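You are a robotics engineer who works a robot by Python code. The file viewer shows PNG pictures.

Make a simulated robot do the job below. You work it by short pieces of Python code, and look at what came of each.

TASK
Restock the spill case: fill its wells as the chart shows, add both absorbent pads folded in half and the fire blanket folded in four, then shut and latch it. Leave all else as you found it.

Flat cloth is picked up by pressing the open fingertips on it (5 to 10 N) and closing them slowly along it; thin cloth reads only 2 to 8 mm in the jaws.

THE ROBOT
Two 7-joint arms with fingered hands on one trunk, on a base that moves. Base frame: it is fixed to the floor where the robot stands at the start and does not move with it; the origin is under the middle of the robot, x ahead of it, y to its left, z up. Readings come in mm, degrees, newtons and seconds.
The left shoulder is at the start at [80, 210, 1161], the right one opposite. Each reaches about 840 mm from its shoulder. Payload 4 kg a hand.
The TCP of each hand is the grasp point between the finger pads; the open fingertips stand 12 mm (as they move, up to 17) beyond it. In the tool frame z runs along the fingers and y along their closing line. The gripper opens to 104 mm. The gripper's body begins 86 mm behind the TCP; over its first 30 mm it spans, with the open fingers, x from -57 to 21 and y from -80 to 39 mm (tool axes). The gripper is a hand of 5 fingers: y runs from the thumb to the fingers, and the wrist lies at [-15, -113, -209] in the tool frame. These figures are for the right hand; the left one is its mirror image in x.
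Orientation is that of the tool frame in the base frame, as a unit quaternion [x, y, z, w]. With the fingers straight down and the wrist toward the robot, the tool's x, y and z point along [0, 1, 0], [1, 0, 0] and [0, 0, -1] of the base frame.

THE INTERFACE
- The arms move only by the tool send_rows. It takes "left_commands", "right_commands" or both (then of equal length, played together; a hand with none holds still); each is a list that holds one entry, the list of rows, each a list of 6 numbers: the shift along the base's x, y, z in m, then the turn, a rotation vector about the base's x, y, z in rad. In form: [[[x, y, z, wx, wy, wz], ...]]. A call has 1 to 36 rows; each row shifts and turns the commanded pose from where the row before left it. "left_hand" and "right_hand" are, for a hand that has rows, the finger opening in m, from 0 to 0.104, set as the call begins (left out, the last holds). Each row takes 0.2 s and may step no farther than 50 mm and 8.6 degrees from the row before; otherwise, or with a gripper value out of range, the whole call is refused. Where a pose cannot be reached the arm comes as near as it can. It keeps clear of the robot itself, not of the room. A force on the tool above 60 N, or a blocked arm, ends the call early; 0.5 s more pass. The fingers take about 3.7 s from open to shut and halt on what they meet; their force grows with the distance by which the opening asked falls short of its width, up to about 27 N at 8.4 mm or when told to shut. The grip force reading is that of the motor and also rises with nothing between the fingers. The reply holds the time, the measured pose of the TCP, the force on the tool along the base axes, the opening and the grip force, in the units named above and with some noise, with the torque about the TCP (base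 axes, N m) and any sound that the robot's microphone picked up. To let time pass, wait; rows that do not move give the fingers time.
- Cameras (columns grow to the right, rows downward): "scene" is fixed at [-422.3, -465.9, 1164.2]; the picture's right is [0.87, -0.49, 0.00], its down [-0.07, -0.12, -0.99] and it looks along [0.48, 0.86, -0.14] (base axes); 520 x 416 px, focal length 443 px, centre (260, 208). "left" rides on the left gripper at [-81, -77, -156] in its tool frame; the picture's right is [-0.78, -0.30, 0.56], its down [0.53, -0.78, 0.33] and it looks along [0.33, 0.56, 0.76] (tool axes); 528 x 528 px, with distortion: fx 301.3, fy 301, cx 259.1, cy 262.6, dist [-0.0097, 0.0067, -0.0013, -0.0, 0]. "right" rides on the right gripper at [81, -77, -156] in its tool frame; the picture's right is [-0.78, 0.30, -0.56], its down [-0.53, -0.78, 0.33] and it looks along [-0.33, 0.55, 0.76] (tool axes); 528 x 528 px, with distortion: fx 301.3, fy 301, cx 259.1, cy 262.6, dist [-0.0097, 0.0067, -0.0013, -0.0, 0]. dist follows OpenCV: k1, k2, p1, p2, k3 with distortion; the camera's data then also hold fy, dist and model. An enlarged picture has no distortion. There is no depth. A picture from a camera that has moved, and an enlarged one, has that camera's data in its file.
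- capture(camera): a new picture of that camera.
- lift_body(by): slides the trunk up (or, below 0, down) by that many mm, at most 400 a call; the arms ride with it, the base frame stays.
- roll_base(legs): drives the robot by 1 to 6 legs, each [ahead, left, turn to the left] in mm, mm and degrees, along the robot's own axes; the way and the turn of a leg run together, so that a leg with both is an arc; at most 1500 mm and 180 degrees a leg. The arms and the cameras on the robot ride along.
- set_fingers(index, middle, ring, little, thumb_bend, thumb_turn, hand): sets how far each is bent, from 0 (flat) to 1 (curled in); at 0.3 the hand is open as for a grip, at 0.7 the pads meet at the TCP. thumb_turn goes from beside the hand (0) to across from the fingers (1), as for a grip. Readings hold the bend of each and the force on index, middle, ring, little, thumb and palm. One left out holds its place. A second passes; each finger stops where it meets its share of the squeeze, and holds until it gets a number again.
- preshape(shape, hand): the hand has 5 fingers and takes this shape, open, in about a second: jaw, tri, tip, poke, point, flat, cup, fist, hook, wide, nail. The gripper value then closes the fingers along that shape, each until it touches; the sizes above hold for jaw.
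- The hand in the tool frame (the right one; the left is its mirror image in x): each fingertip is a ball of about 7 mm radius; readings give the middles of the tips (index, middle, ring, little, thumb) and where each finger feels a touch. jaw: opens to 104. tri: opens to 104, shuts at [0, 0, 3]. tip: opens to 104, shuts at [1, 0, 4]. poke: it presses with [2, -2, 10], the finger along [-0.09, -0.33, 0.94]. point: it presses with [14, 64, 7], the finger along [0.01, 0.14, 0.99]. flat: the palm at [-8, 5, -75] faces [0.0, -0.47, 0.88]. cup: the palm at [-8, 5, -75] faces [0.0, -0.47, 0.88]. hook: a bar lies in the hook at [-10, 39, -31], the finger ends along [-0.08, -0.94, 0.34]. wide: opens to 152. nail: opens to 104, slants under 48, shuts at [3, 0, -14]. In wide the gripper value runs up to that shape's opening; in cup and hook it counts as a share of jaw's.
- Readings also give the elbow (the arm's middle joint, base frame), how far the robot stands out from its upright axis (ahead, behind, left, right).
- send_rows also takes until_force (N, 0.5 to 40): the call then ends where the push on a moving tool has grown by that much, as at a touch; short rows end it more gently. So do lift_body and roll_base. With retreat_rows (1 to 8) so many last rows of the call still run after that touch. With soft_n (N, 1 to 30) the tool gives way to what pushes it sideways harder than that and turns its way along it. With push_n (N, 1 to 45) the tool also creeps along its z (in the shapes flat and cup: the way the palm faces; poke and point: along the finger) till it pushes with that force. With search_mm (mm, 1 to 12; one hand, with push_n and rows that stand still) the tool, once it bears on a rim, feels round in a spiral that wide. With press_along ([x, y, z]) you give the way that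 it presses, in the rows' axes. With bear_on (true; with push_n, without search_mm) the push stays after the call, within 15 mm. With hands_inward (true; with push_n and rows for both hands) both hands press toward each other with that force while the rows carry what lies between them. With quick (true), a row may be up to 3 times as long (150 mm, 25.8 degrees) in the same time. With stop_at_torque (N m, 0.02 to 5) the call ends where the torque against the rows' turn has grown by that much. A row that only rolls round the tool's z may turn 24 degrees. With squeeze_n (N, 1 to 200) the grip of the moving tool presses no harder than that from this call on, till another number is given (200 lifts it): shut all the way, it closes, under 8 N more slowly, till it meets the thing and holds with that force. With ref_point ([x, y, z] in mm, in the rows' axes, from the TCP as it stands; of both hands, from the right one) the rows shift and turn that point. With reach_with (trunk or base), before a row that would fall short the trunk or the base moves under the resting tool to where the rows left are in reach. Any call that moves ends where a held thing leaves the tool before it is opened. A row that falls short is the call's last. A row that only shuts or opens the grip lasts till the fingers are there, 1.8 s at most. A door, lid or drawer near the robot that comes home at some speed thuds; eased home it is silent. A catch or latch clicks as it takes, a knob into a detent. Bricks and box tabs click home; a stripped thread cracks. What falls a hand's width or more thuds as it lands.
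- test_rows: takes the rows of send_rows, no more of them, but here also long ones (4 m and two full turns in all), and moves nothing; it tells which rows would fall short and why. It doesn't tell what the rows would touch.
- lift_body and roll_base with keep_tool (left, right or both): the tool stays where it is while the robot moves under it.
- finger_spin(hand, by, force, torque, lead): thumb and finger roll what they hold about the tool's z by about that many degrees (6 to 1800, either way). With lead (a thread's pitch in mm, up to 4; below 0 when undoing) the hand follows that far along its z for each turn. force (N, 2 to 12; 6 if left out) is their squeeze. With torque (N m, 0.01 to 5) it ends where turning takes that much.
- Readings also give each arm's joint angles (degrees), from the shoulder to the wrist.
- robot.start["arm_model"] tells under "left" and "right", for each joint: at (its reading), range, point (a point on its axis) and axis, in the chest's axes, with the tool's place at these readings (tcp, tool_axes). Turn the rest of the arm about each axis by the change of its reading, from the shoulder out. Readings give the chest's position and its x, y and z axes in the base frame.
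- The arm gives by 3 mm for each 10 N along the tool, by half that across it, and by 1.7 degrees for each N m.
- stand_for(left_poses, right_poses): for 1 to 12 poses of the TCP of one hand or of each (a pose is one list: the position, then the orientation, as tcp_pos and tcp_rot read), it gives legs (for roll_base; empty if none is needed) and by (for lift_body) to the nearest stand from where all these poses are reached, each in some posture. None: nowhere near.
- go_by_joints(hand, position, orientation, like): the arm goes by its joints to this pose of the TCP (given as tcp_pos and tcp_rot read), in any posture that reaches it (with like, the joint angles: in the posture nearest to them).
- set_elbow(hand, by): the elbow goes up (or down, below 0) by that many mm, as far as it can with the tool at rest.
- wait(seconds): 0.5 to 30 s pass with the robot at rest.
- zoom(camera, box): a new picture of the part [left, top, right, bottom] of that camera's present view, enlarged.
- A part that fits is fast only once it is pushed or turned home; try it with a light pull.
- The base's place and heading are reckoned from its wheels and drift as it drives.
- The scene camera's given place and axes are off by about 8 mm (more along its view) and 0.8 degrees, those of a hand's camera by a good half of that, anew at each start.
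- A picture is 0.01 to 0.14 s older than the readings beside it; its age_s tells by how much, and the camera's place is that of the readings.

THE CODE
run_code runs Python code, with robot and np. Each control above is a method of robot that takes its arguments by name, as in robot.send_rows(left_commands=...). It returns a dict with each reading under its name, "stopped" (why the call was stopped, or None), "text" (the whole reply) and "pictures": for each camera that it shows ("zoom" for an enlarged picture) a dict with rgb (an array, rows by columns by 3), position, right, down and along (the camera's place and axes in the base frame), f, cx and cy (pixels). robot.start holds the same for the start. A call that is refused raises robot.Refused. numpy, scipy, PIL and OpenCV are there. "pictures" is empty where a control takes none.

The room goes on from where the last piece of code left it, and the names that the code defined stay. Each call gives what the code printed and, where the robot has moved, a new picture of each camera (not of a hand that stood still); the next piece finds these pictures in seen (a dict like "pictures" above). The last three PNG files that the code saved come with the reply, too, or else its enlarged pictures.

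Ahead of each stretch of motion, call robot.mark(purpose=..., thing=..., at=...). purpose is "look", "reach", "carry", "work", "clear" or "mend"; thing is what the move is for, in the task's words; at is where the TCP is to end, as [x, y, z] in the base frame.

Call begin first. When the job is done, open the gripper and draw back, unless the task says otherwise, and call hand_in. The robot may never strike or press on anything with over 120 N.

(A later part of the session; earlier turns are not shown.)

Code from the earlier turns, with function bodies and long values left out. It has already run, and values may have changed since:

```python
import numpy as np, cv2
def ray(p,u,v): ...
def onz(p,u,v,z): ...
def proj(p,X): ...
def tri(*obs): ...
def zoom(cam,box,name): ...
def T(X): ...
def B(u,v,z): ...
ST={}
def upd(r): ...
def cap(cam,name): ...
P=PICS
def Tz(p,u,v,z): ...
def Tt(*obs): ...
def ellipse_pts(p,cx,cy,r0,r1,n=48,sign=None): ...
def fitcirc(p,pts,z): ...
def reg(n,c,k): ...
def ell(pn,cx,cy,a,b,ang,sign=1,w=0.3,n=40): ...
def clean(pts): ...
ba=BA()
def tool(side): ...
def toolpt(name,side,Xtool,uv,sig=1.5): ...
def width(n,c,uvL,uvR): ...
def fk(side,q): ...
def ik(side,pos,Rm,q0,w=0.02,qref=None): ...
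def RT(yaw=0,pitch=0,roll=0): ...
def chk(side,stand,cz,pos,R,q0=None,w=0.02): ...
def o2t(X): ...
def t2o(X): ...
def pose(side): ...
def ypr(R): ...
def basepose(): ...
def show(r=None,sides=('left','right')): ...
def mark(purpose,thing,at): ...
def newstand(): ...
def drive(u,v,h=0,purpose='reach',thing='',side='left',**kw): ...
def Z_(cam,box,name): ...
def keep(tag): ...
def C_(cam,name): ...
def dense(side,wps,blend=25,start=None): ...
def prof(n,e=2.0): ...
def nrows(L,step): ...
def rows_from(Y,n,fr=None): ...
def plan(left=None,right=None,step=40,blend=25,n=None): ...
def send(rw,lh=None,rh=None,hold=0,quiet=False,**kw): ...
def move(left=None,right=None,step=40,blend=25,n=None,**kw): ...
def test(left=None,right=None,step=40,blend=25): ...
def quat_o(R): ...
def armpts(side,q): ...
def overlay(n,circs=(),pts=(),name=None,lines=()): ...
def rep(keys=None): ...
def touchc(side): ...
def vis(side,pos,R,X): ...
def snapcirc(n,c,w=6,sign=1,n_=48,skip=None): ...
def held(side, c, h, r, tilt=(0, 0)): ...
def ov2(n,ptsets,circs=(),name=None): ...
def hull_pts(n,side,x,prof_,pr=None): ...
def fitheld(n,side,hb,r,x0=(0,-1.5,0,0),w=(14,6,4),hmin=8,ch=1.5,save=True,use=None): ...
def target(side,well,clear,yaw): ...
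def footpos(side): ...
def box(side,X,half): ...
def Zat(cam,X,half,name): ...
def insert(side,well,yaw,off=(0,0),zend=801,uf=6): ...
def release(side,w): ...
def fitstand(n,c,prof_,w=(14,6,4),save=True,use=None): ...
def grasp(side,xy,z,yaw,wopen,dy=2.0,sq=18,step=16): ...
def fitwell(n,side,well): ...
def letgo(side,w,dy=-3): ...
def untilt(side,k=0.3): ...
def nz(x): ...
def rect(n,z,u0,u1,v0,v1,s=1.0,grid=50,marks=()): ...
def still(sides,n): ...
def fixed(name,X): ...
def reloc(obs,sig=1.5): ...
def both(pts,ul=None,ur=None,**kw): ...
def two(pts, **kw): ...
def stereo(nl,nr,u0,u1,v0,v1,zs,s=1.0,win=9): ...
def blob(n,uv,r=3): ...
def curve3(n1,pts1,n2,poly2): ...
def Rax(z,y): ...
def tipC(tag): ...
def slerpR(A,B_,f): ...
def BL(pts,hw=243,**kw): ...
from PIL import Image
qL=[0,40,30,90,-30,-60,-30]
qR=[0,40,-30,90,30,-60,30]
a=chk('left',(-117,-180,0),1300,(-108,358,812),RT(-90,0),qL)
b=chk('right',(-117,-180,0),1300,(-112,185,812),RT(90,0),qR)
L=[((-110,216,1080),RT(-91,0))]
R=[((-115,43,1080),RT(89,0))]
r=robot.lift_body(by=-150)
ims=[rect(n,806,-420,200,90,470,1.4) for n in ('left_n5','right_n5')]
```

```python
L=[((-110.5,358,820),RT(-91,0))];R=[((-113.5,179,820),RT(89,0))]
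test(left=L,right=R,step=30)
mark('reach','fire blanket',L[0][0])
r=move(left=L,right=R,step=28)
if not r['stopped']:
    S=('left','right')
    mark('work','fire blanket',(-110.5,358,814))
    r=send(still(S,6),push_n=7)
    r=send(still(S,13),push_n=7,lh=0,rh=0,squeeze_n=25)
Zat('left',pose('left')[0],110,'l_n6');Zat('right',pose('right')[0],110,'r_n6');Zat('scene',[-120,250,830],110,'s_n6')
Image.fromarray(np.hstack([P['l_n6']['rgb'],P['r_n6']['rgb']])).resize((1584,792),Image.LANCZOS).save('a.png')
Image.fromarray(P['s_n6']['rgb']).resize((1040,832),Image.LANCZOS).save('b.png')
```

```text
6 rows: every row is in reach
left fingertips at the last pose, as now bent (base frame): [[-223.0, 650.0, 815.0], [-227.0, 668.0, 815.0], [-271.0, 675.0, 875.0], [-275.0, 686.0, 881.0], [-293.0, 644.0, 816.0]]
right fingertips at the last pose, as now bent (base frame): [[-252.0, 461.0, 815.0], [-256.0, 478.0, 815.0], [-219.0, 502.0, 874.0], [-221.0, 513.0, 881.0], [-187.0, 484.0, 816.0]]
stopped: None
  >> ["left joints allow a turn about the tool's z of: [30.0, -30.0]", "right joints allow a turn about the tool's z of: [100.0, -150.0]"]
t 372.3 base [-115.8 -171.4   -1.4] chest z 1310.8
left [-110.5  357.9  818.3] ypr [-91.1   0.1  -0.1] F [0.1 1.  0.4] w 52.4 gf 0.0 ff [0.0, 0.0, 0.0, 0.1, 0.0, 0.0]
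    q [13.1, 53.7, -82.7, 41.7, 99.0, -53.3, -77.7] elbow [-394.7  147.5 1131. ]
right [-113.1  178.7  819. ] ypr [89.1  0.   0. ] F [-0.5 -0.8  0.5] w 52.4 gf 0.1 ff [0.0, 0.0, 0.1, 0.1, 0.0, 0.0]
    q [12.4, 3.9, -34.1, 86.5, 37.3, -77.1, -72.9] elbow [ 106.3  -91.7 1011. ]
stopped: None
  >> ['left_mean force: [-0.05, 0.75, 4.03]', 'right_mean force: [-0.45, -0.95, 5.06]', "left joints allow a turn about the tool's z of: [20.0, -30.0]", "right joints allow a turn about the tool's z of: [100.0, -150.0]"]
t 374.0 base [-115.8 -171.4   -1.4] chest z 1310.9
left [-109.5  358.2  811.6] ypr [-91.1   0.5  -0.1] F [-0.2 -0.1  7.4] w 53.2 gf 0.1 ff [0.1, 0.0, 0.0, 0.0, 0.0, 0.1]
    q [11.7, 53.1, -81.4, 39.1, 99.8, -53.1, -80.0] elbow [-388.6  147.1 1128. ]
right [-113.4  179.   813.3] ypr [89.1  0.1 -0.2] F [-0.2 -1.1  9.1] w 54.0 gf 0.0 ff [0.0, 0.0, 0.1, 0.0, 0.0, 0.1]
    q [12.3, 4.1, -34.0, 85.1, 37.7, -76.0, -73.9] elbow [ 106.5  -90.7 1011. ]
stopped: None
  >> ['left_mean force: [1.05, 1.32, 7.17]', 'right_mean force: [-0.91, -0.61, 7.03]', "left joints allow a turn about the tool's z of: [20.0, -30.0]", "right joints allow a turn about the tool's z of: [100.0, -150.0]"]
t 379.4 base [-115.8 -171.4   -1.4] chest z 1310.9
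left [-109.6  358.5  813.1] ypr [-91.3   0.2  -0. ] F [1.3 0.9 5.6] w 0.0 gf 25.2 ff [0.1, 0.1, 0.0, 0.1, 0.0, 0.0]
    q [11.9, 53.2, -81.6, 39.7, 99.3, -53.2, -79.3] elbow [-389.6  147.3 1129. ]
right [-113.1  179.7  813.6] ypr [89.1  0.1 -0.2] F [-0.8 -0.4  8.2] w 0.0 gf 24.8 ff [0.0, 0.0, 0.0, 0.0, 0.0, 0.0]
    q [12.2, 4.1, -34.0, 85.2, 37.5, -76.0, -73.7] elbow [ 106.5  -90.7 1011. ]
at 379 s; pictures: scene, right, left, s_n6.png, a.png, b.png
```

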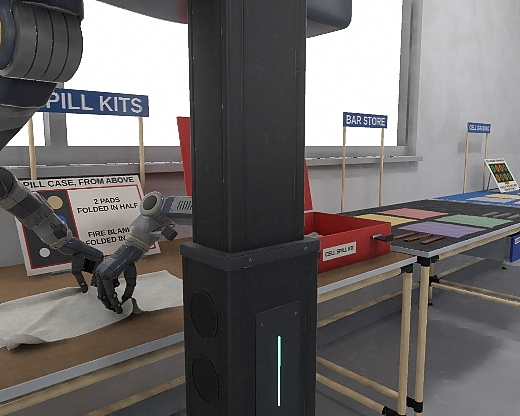

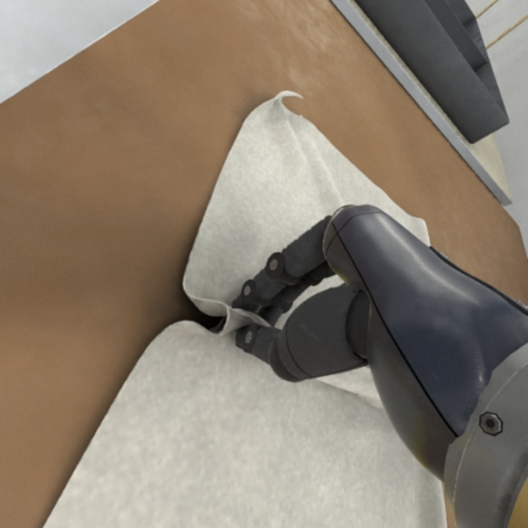

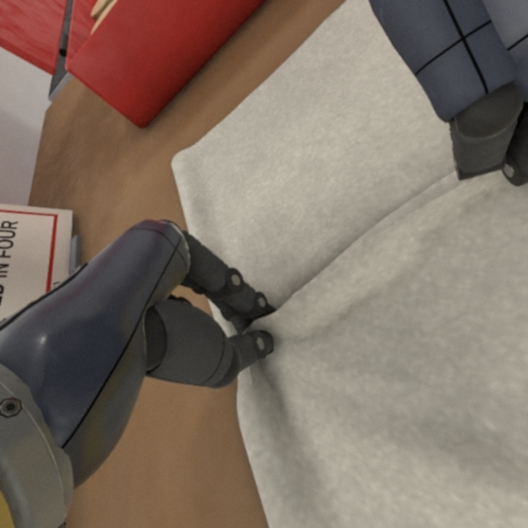

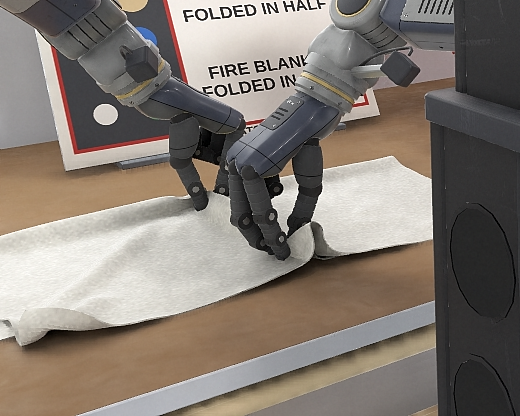

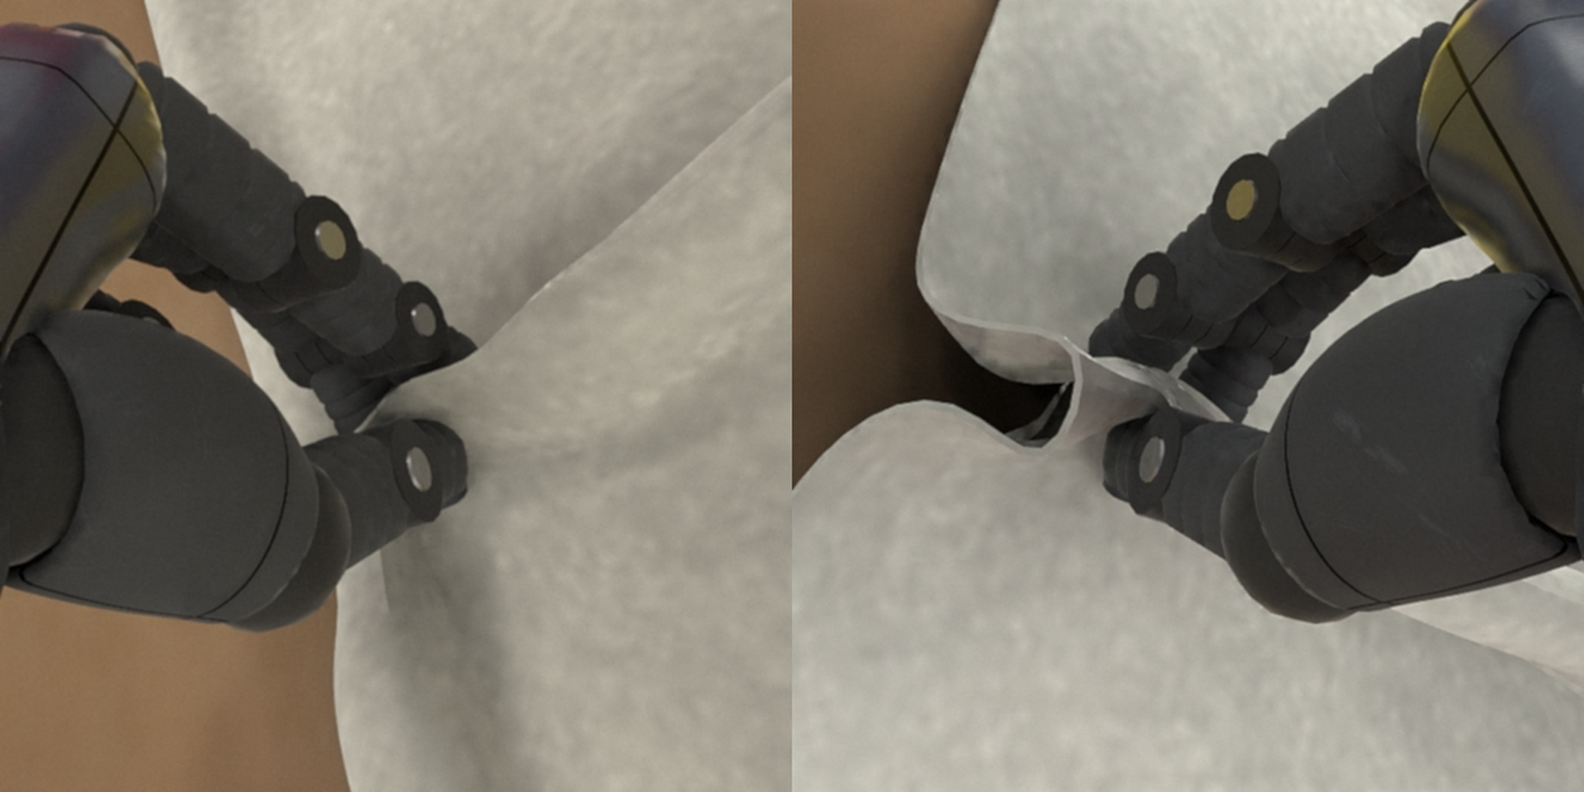

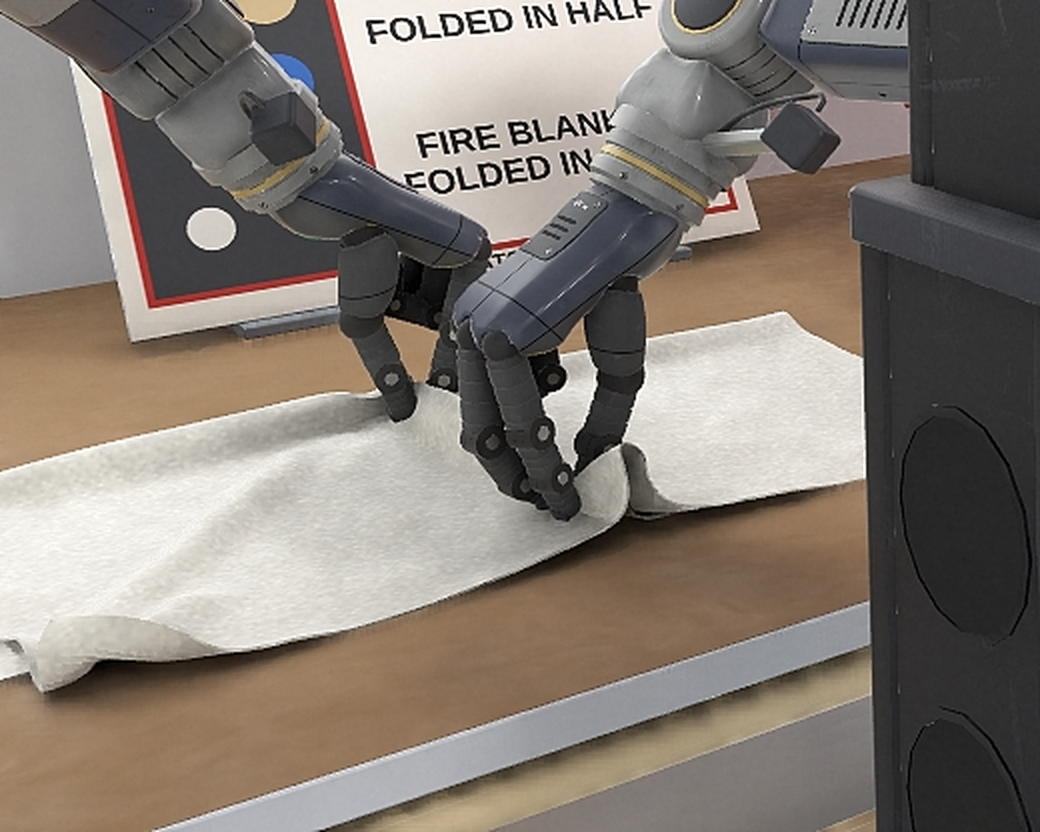

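```python
C_('left','left_n6');C_('right','right_n6')
L=[((-110,358.5,895),RT(-91,0))];R=[((-113,179.5,895),RT(89,0))]
mark('work','fire blanket',L[0][0])
r=move(left=L,right=R,step=16)
C_('left','left_n7');C_('right','right_n7');Zat('scene',[-150,250,840],110,'s_n7')
Image.fromarray(np.hstack([P['left_n7']['rgb'],P['right_n7']['rgb']])).resize((1584,792),Image.LANCZOS).save('a.png')
Image.fromarray(P['s_n7']['rgb']).resize((1040,832),Image.LANCZOS).save('b.png')
```

```text
stopped: None
  >> ["left joints allow a turn about the tool's z of: [50.0, -190.0]", "right joints allow a turn about the tool's z of: [130.0, -170.0]"]
t 381.3 base [-115.8 -171.4   -1.4] chest z 1310.9
left [-111.3  358.1  892.4] ypr [-90.7   0.1  -0.1] F [ 1.4  0.3 -1.7] w 0.0 gf 25.7 ff [0.0, 0.1, 0.1, 0.0, 0.1, 0.0]
    q [19.5, 59.6, -84.3, 56.1, 95.3, -57.4, -64.8] elbow [-425.9  154.7 1157. ]
right [-113.3  179.2  892.1] ypr [89.1  0.   0. ] F [-0.8 -0.8 -1.8] w 0.0 gf 25.2 ff [0.1, 0.0, 0.1, 0.0, 0.0, 0.1]
    q [11.2, 7.0, -33.8, 98.1, 37.6, -87.8, -63.6] elbow [ 108.9  -75.9 1011. ]
at 381 s; pictures: scene, right, left, s_n7.png, a.png, b.png
```

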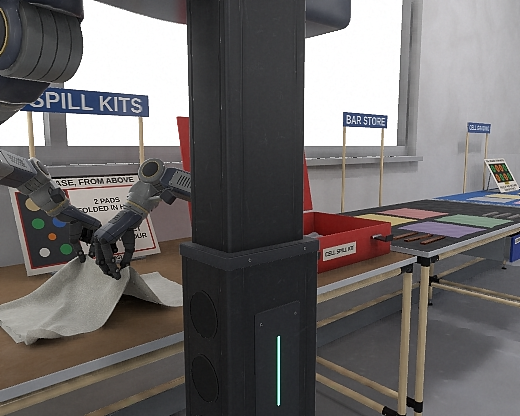

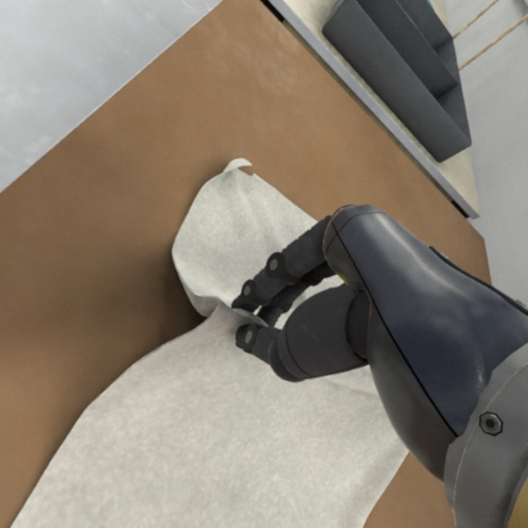

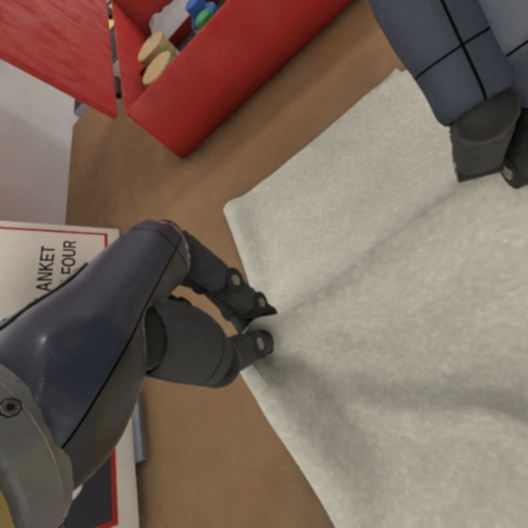

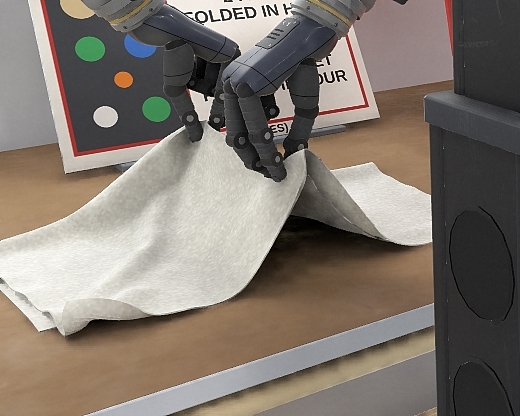

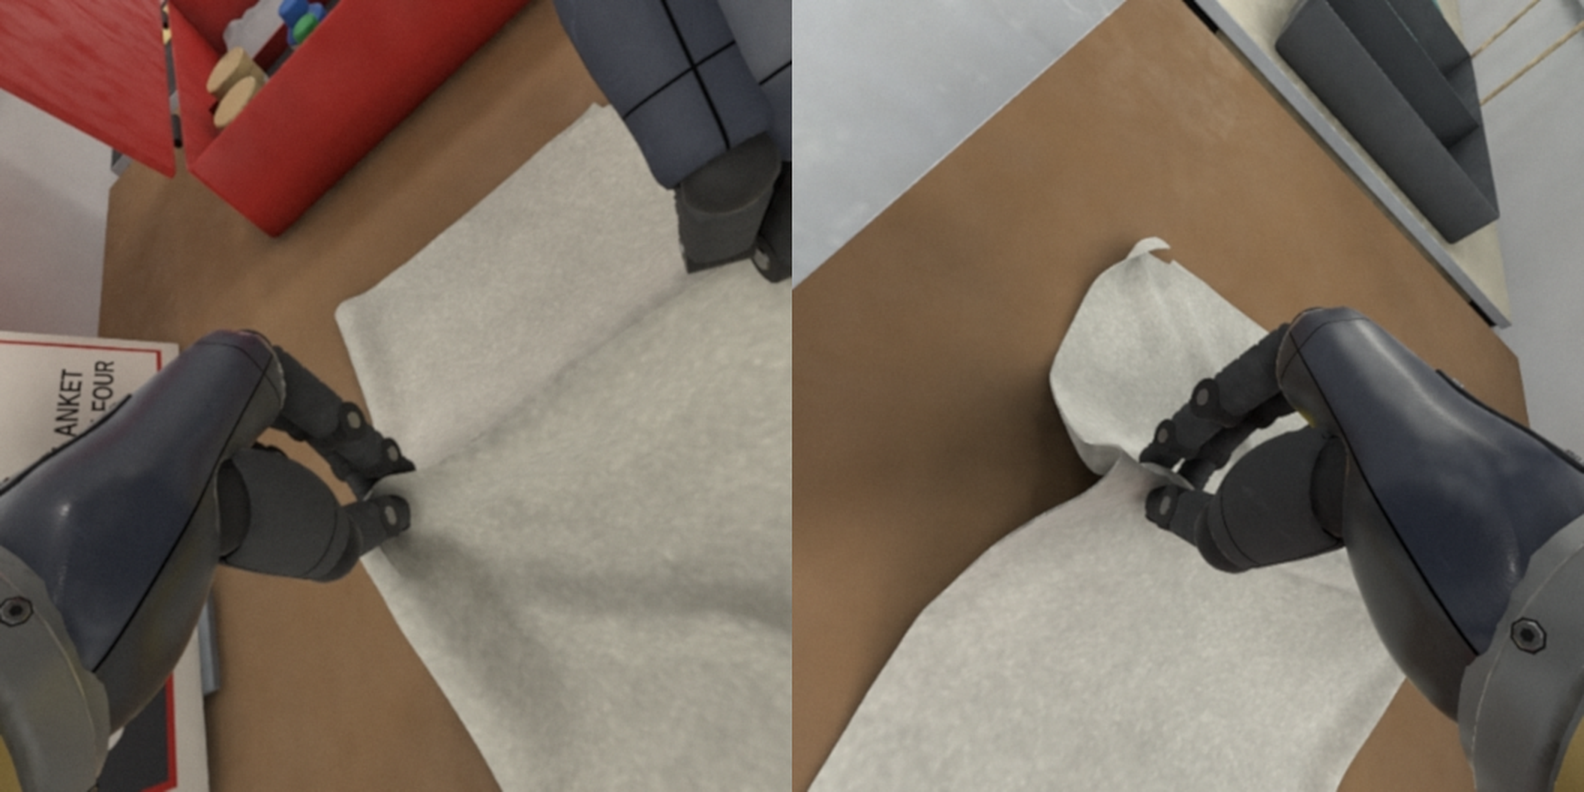

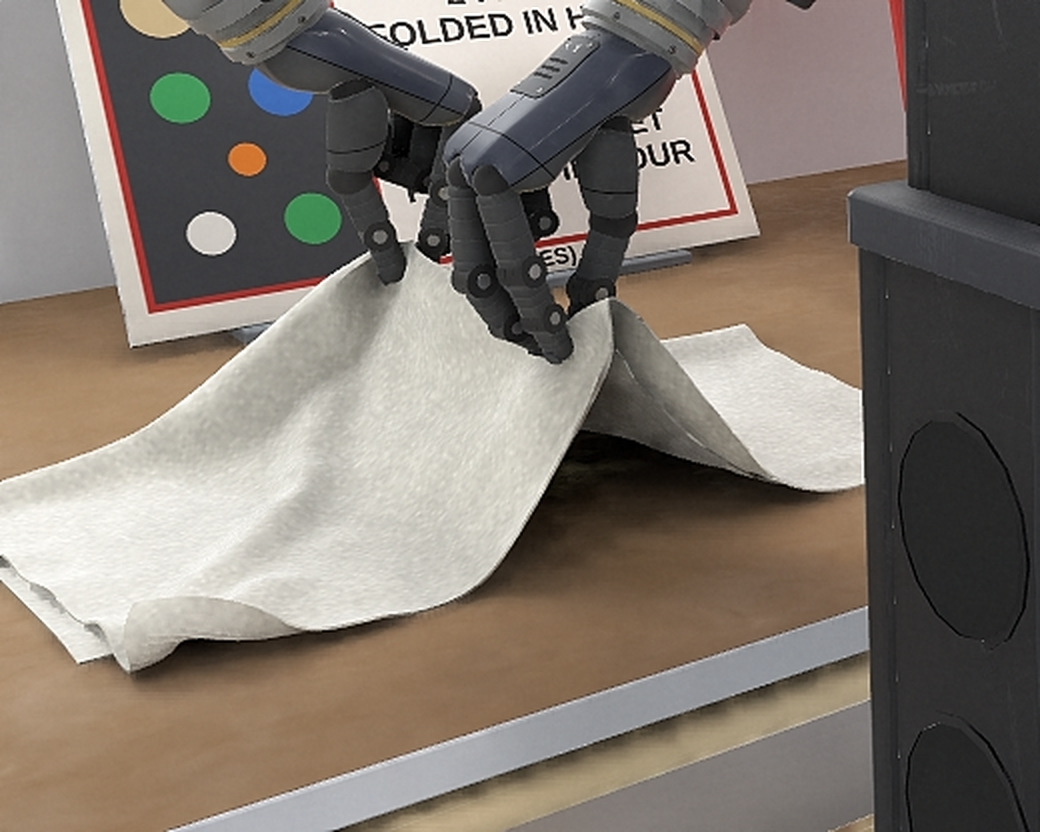

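```python
L=[((-110,358.5,1195),RT(-91,0))];R=[((-113,179.5,1195),RT(89,0))]
test(left=L,right=R,step=22)
for b,cz in (((570,-190,0),1310),((570,-190,0),1340),((590,-210,0),1290),((560,-175,0),1310)):
    out=[]
    for u,z in ((790,1195),(790,1090),(660,960),(535,850)):
        a=chk('left',b,cz,(u,355,z),RT(-90,0),ST['left_joint angles']);c=chk('right',b,cz,(u,176,z),RT(90,0),ST['right_joint angles'])
        out.append('L e%.0f m%.0f R e%.0f m%.0f'%(a[1],a[2],c[1],c[2]))
    print(b,cz,' | '.join(out))
```

```text
16 rows: every row is in reach
left fingertips at the last pose, as now bent (base frame): [[-253.0, 643.0, 1191.0], [-258.0, 660.0, 1191.0], [-266.0, 675.0, 1260.0], [-270.0, 687.0, 1265.0], [-269.0, 649.0, 1192.0]]
right fingertips at the last pose, as now bent (base frame): [[-220.0, 466.0, 1192.0], [-226.0, 485.0, 1191.0], [-222.0, 502.0, 1261.0], [-223.0, 514.0, 1266.0], [-209.0, 479.0, 1192.0]]
(570, -190, 0) 1310 L e0 m20 R e0 m17 | L e0 m25 R e0 m24 | L e0 m45 R e0 m15 | L e0 m40 R e0 m42
(570, -190, 0) 1340 L e0 m23 R e0 m21 | L e0 m24 R e0 m22 | L e0 m42 R e0 m18 | L e0 m33 R e0 m45
(590, -210, 0) 1290 L e0 m11 R e0 m17 | L e0 m21 R e0 m21 | L e0 m42 R e0 m18 | L e0 m37 R e0 m42
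(560, -175, 0) 1310 L e0 m24 R e0 m17 | L e0 m29 R e0 m19 | L e0 m49 R e0 m14 | L e0 m45 R e0 m40
at 381 s; pictures: scene
```

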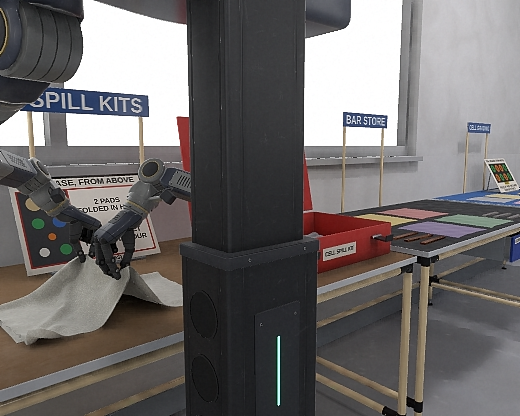

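```python
mark('work','fire blanket',L[0][0])
r=move(left=L,right=R,step=22)
C_('left','left_n8');C_('right','right_n8');Zat('scene',[-112,250,1040],130,'s_n8')
Image.fromarray(np.hstack([P['left_n8']['rgb'],P['right_n8']['rgb']])).resize((1584,792),Image.LANCZOS).save('a.png')
Image.fromarray(P['s_n8']['rgb']).resize((1040,832),Image.LANCZOS).save('b.png')
```

```text
stopped: None
  >> ["left joints allow a turn about the tool's z of: [50.0, -170.0]", "right joints allow a turn about the tool's z of: [120.0, -120.0]"]
t 385.0 base [-115.8 -171.4   -1.4] chest z 1311.1
left [-109.7  358.  1195.2] ypr [-90.9  -0.3  -0.1] F [ 0.2  0.8 -2. ] w 0.0 gf 24.9 ff [0.0, 0.0, 0.0, 0.1, 0.0, 0.0]
    q [20.7, 91.0, -70.4, 67.7, 107.8, -81.0, -41.6] elbow [-443.8  192.7 1310. ]
right [-112.8  179.7 1195.4] ypr [89.1  0.   0. ] F [-0.5 -1.4  0.2] w 0.0 gf 25.0 ff [0.0, 0.0, 0.1, 0.1, 0.0, 0.0]
    q [14.9, 64.0, -41.1, 110.1, 82.6, -105.6, -9.9] elbow [ 180.   156.1 1166. ]
at 386 s; pictures: scene, right, left, s_n8.png, a.png, b.png
```

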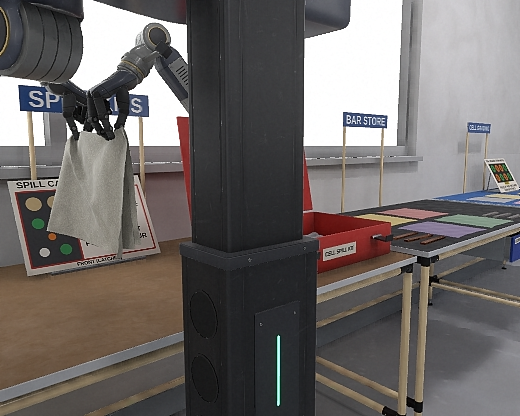

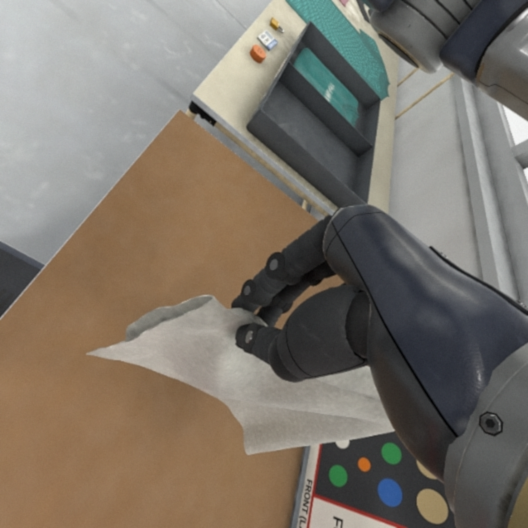

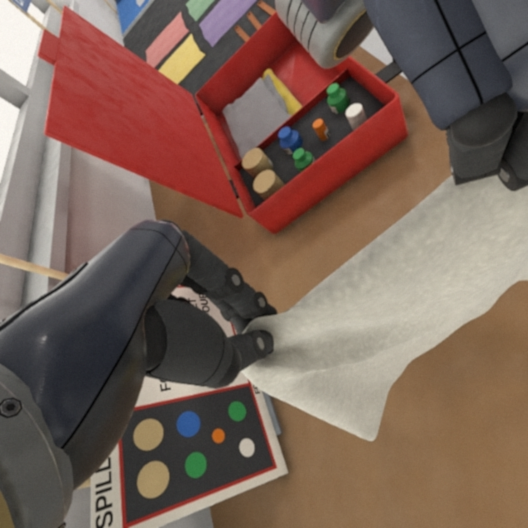

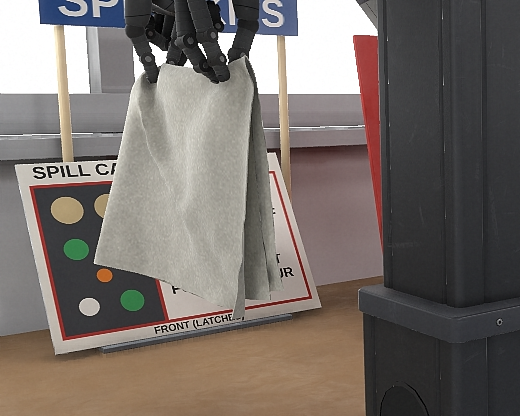

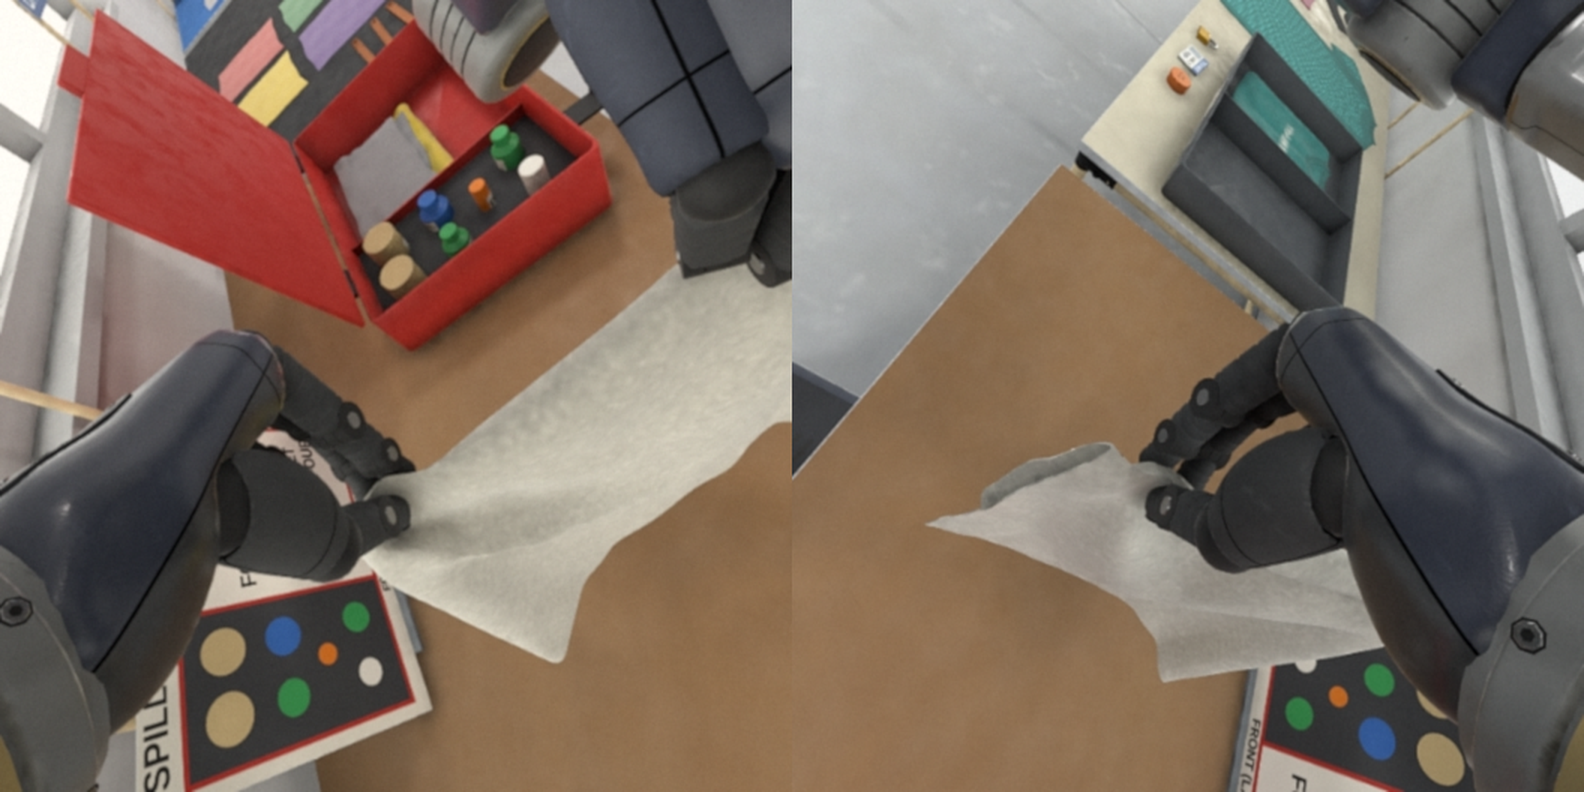

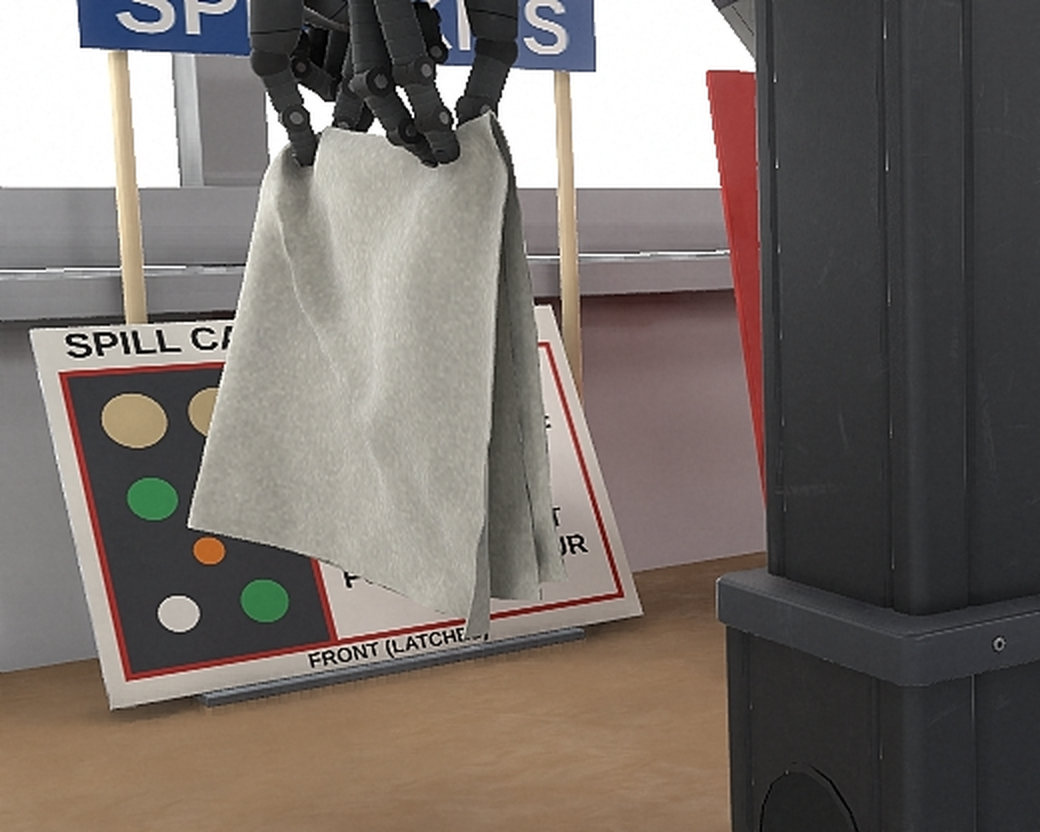

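```python
print('LR',ba.tri(('left_n8',374,440),('s_n8',189/2,526/2)))
print('RF',ba.tri(('right_n8',87,353),('s_n8',566/2,578/2)))
print('LF',ba.tri(('right_n8',127,338),('s_n8',470/2,640/2)), ba.tri(('right_n8',127,338),('s_n8',490/2,640/2)))
print('RR',ba.onz('right_n8',[(247,453)],945),ba.onz('right_n8',[(247,453)],935))
def octclear(b,leg=(841,18),rad=18):
    a=np.radians(b[2]);d=np.array(leg)-np.array(b[:2]);d=np.array([[np.cos(a),np.sin(a)],[-np.sin(a),np.cos(a)]])@d
    return max(abs(d[0]),abs(d[1]),(abs(d[0])+abs(d[1]))/2**.5)-270-rad
for b in ((570,-190,0),(600,-205,0),(590,-200,-10),(590,-205,-20),(620,-230,-20),(570,-170,-10)):
  for cz in (1310,):
    out=[]
    for u,z in ((890,1195),(890,1120),(750,1060),(630,950),(525,850)):
        a=chk('left',b,cz,(u,350,z),RT(-90,0),ST['left_joint angles']);c=chk('right',b,cz,(u,171,z),RT(90,0),ST['right_joint angles'])
        out.append('L e%.0f m%.0f R e%.0f m%.0f'%(a[1],a[2],c[1],c[2]))
    print(b,cz,'clear %.0f'%octclear(b),' | '.join(out))
```

```text
LR (array([-194.8,  385.3,  968.9]), [0.5, 0.5])
RF (array([-85.8, 113.7, 965.1]), [1.6, 1.6])
LF (array([-124.9,  147.2,  931.6]), [2.1, 2.1]) (array([-120.3,  144.8,  932.1]), [2.9, 2.9])
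RR [-51.1 359.3 945. ] [-51.4 365.8 935. ]
(570, -190, 0) 1310 clear 51 L e25 m0 R e0 m15 | L e21 m0 R e0 m17 | L e0 m38 R e0 m19 | L e0 m47 R e0 m27 | L e0 m43 R e0 m45
(600, -205, 0) 1310 clear 40 L e20 m0 R e0 m15 | L e16 m0 R e0 m21 | L e0 m38 R e0 m19 | L e0 m46 R e0 m26 | L e0 m38 R e0 m49
(590, -200, -10) 1310 clear 43 L e0 m7 R e0 m19 | L e0 m15 R e0 m19 | L e0 m45 R e0 m24 | L e0 m47 R e0 m31 | L e0 m47 R e0 m51
(590, -205, -20) 1310 clear 34 L e0 m33 R e0 m18 | L e0 m37 R e0 m20 | L e0 m45 R e0 m26 | L e0 m47 R e0 m35 | L e0 m45 R e0 m55
(620, -230, -20) 1310 clear 21 L e0 m32 R e0 m18 | L e0 m36 R e0 m17 | L e0 m43 R e0 m24 | L e0 m45 R e0 m39 | L e0 m43 R e0 m48
(570, -170, -10) 1310 clear 42 L e0 m16 R e0 m17 | L e0 m22 R e0 m24 | L e0 m47 R e0 m22 | L e0 m49 R e0 m40 | L e0 m48 R e0 m47
at 386 s; pictures: none, as the robot has not moved
```

```python
r=drive(592,-200,-14,'carry','fire blanket');show(r)
C_('left','left_n9');C_('right','right_n9');C_('scene','scene_n9')
for n in ('left_n9','right_n9'):
    overlay(n,pts=[np.array(ba.par[k])[:3] for k in ('top_white','top_greenF','top_orange','top_greenM','top_blue','top_tanL','top_tanR','lidBR','lidBL','divT')],lines=[((256,82,908),(831,82,908)),((831,82,908),(831,439,908)),((256,439,908),(831,439,908)),((256,82,908),(256,439,908))])
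Image.fromarray(np.hstack([np.array(Image.open('ov_left_n9.png')),np.array(Image.open('ov_right_n9.png'))])).resize((1584,792),Image.LANCZOS).save('a.png')
```

```text
stopped: None
t 390.3 base [ 584.  -198.8  -13.1] chest z 1311.0
left [ 704.5  317.  1194.6] ypr [-103.    -0.4   -0.1] F [-0.1 -0.1  0.6] w 0.0 gf 25.3 ff [0.0, 0.0, 0.0, 0.1, 0.0, 0.0]
    q [20.7, 90.9, -70.4, 67.7, 107.8, -80.9, -41.6] elbow [ 342.8  225.1 1309. ]
right [ 663.7  142.9 1195.1] ypr [76.6 -0.2  0.3] F [-1.3 -0.4 -1.1] w 0.0 gf 25.0 ff [0.0, 0.0, 0.1, 0.0, 0.0, 0.0]
    q [14.7, 64.1, -41.1, 110.1, 82.4, -105.8, -9.2] elbow [ 944.1   60.3 1167. ]
at 391 s; pictures: scene, right, left, ov_left_n9.png, ov_right_n9.png, a.png
```

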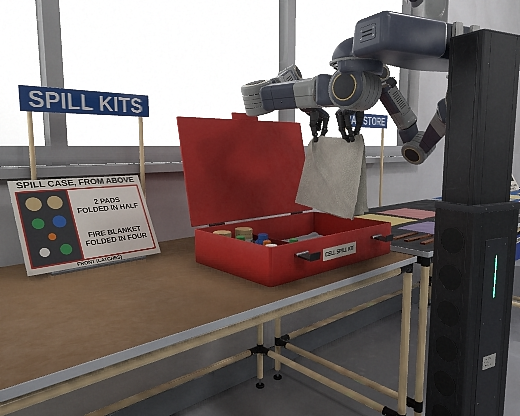

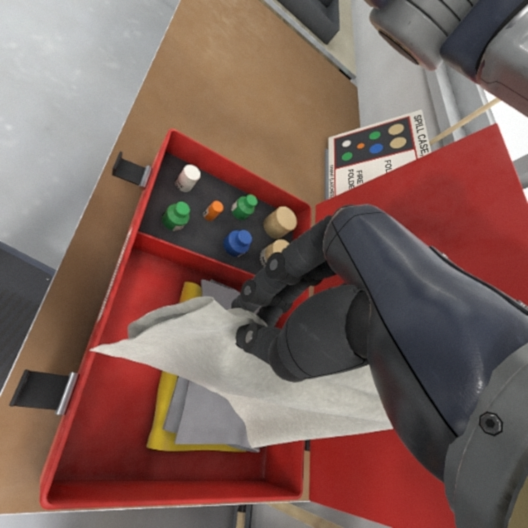

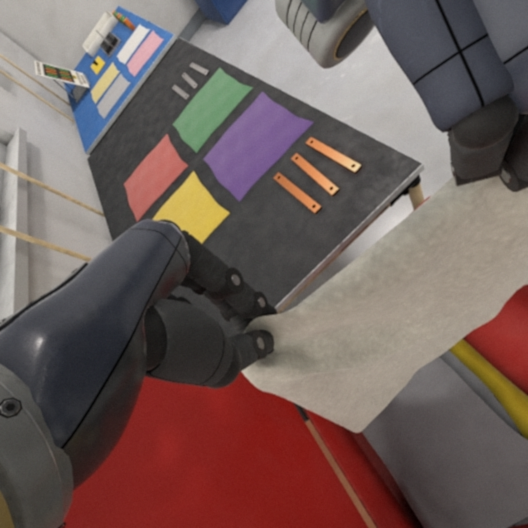

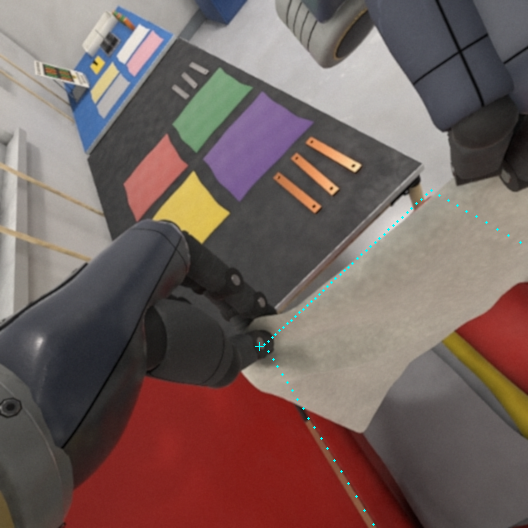

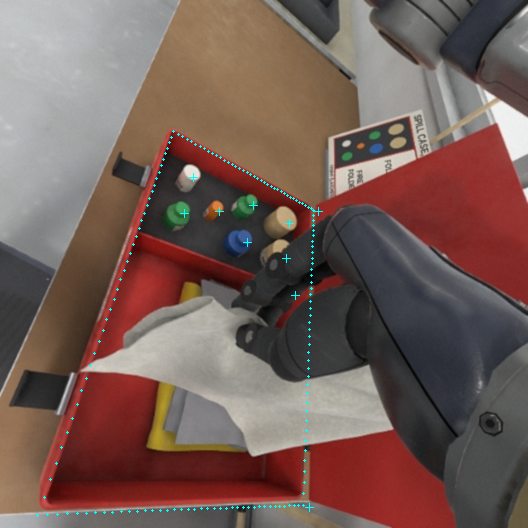

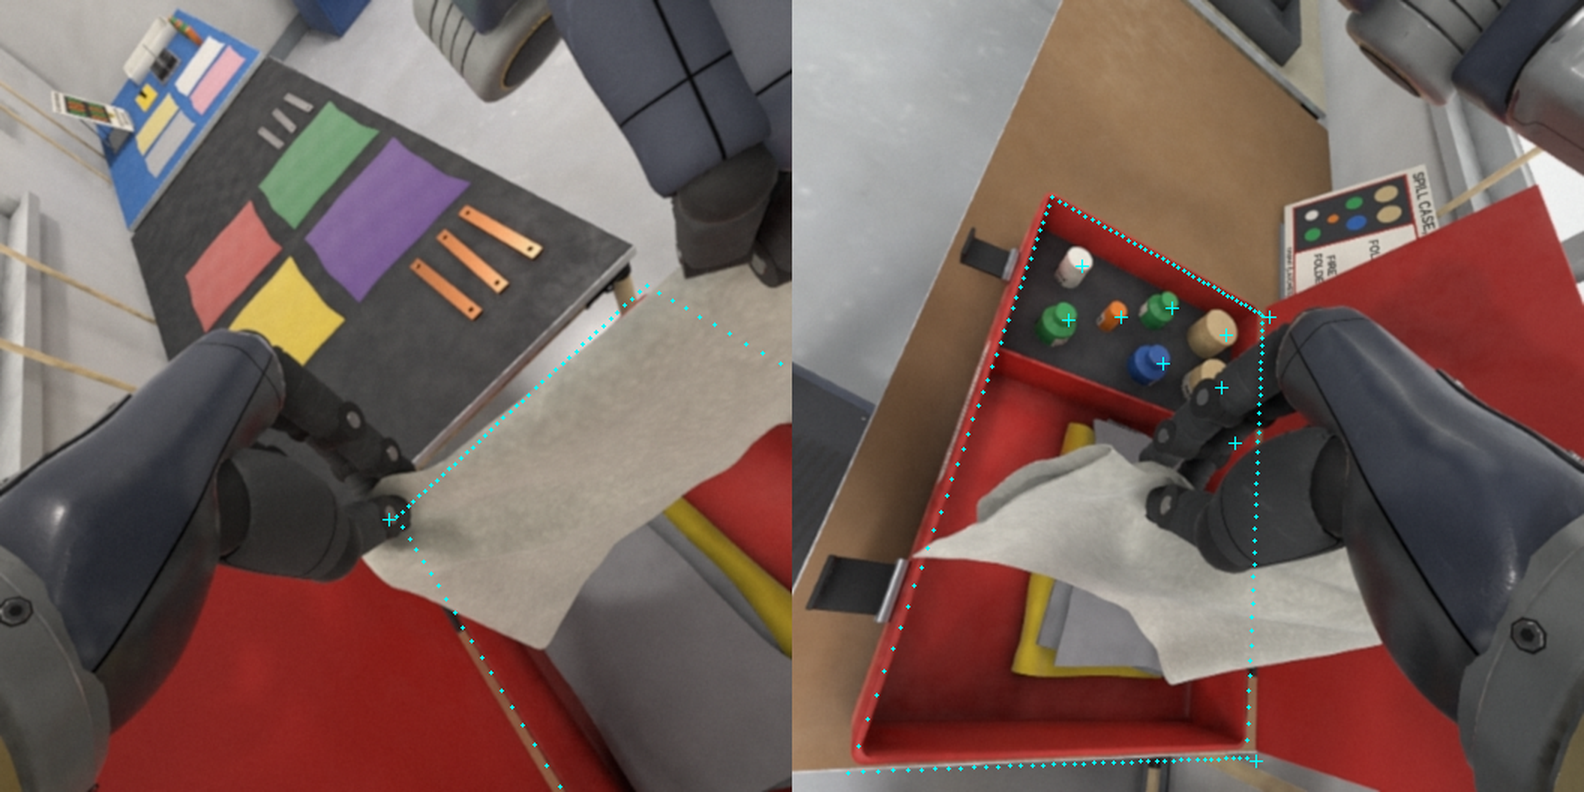

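```python
Z_('right',[130,110,330,310],'r9a');Z_('right',[0,340,180,520],'r9b');Zat('scene',[370,60,875],22,'s9a');Zat('scene',[720,60,875],22,'s9b')
Image.fromarray(P['r9a']['rgb']).resize((1056,1056),Image.LANCZOS).save('a.png')
Image.fromarray(P['r9b']['rgb']).resize((1056,1056),Image.LANCZOS).save('b.png')
Image.fromarray(np.hstack([P['s9a']['rgb'],P['s9b']['rgb']])).resize((1560,624),Image.LANCZOS).save('c.png')
for k in ('top_white','top_greenF','top_orange','top_greenM','top_blue','top_tanL','top_tanR','lidBR','lidBL','divT'): print(k,np.round(ba.par[k],1),ba.proj('r9a',np.array(ba.par[k])[:3])*2)
```

```text
top_white [320.6 144.7 892. ] [333.5 351.9]
top_greenF [410.8 144.9 897. ] [283.3 544.7]
top_orange [365.6 212.1 889.5] [472.4 530.3]
top_greenM [320.2 280.2 897. ] [650.2 501.6]
top_blue [410.7 280.4 893.8] [617.3 696. ]
top_tanL [320.  375.6 898. ] [837.1 594.5]
top_tanR [410.6 375.8 898. ] [822.7 779.3]
lidBR [832.5 446.  913.6] [ 943.1 2101.3]
lidBL [256.2 449.6 913.8] [993.4 529.9]
divT [471.2 429.7 868.9] [871.1 975.8]
at 395 s; pictures: a.png, b.png, c.png
```

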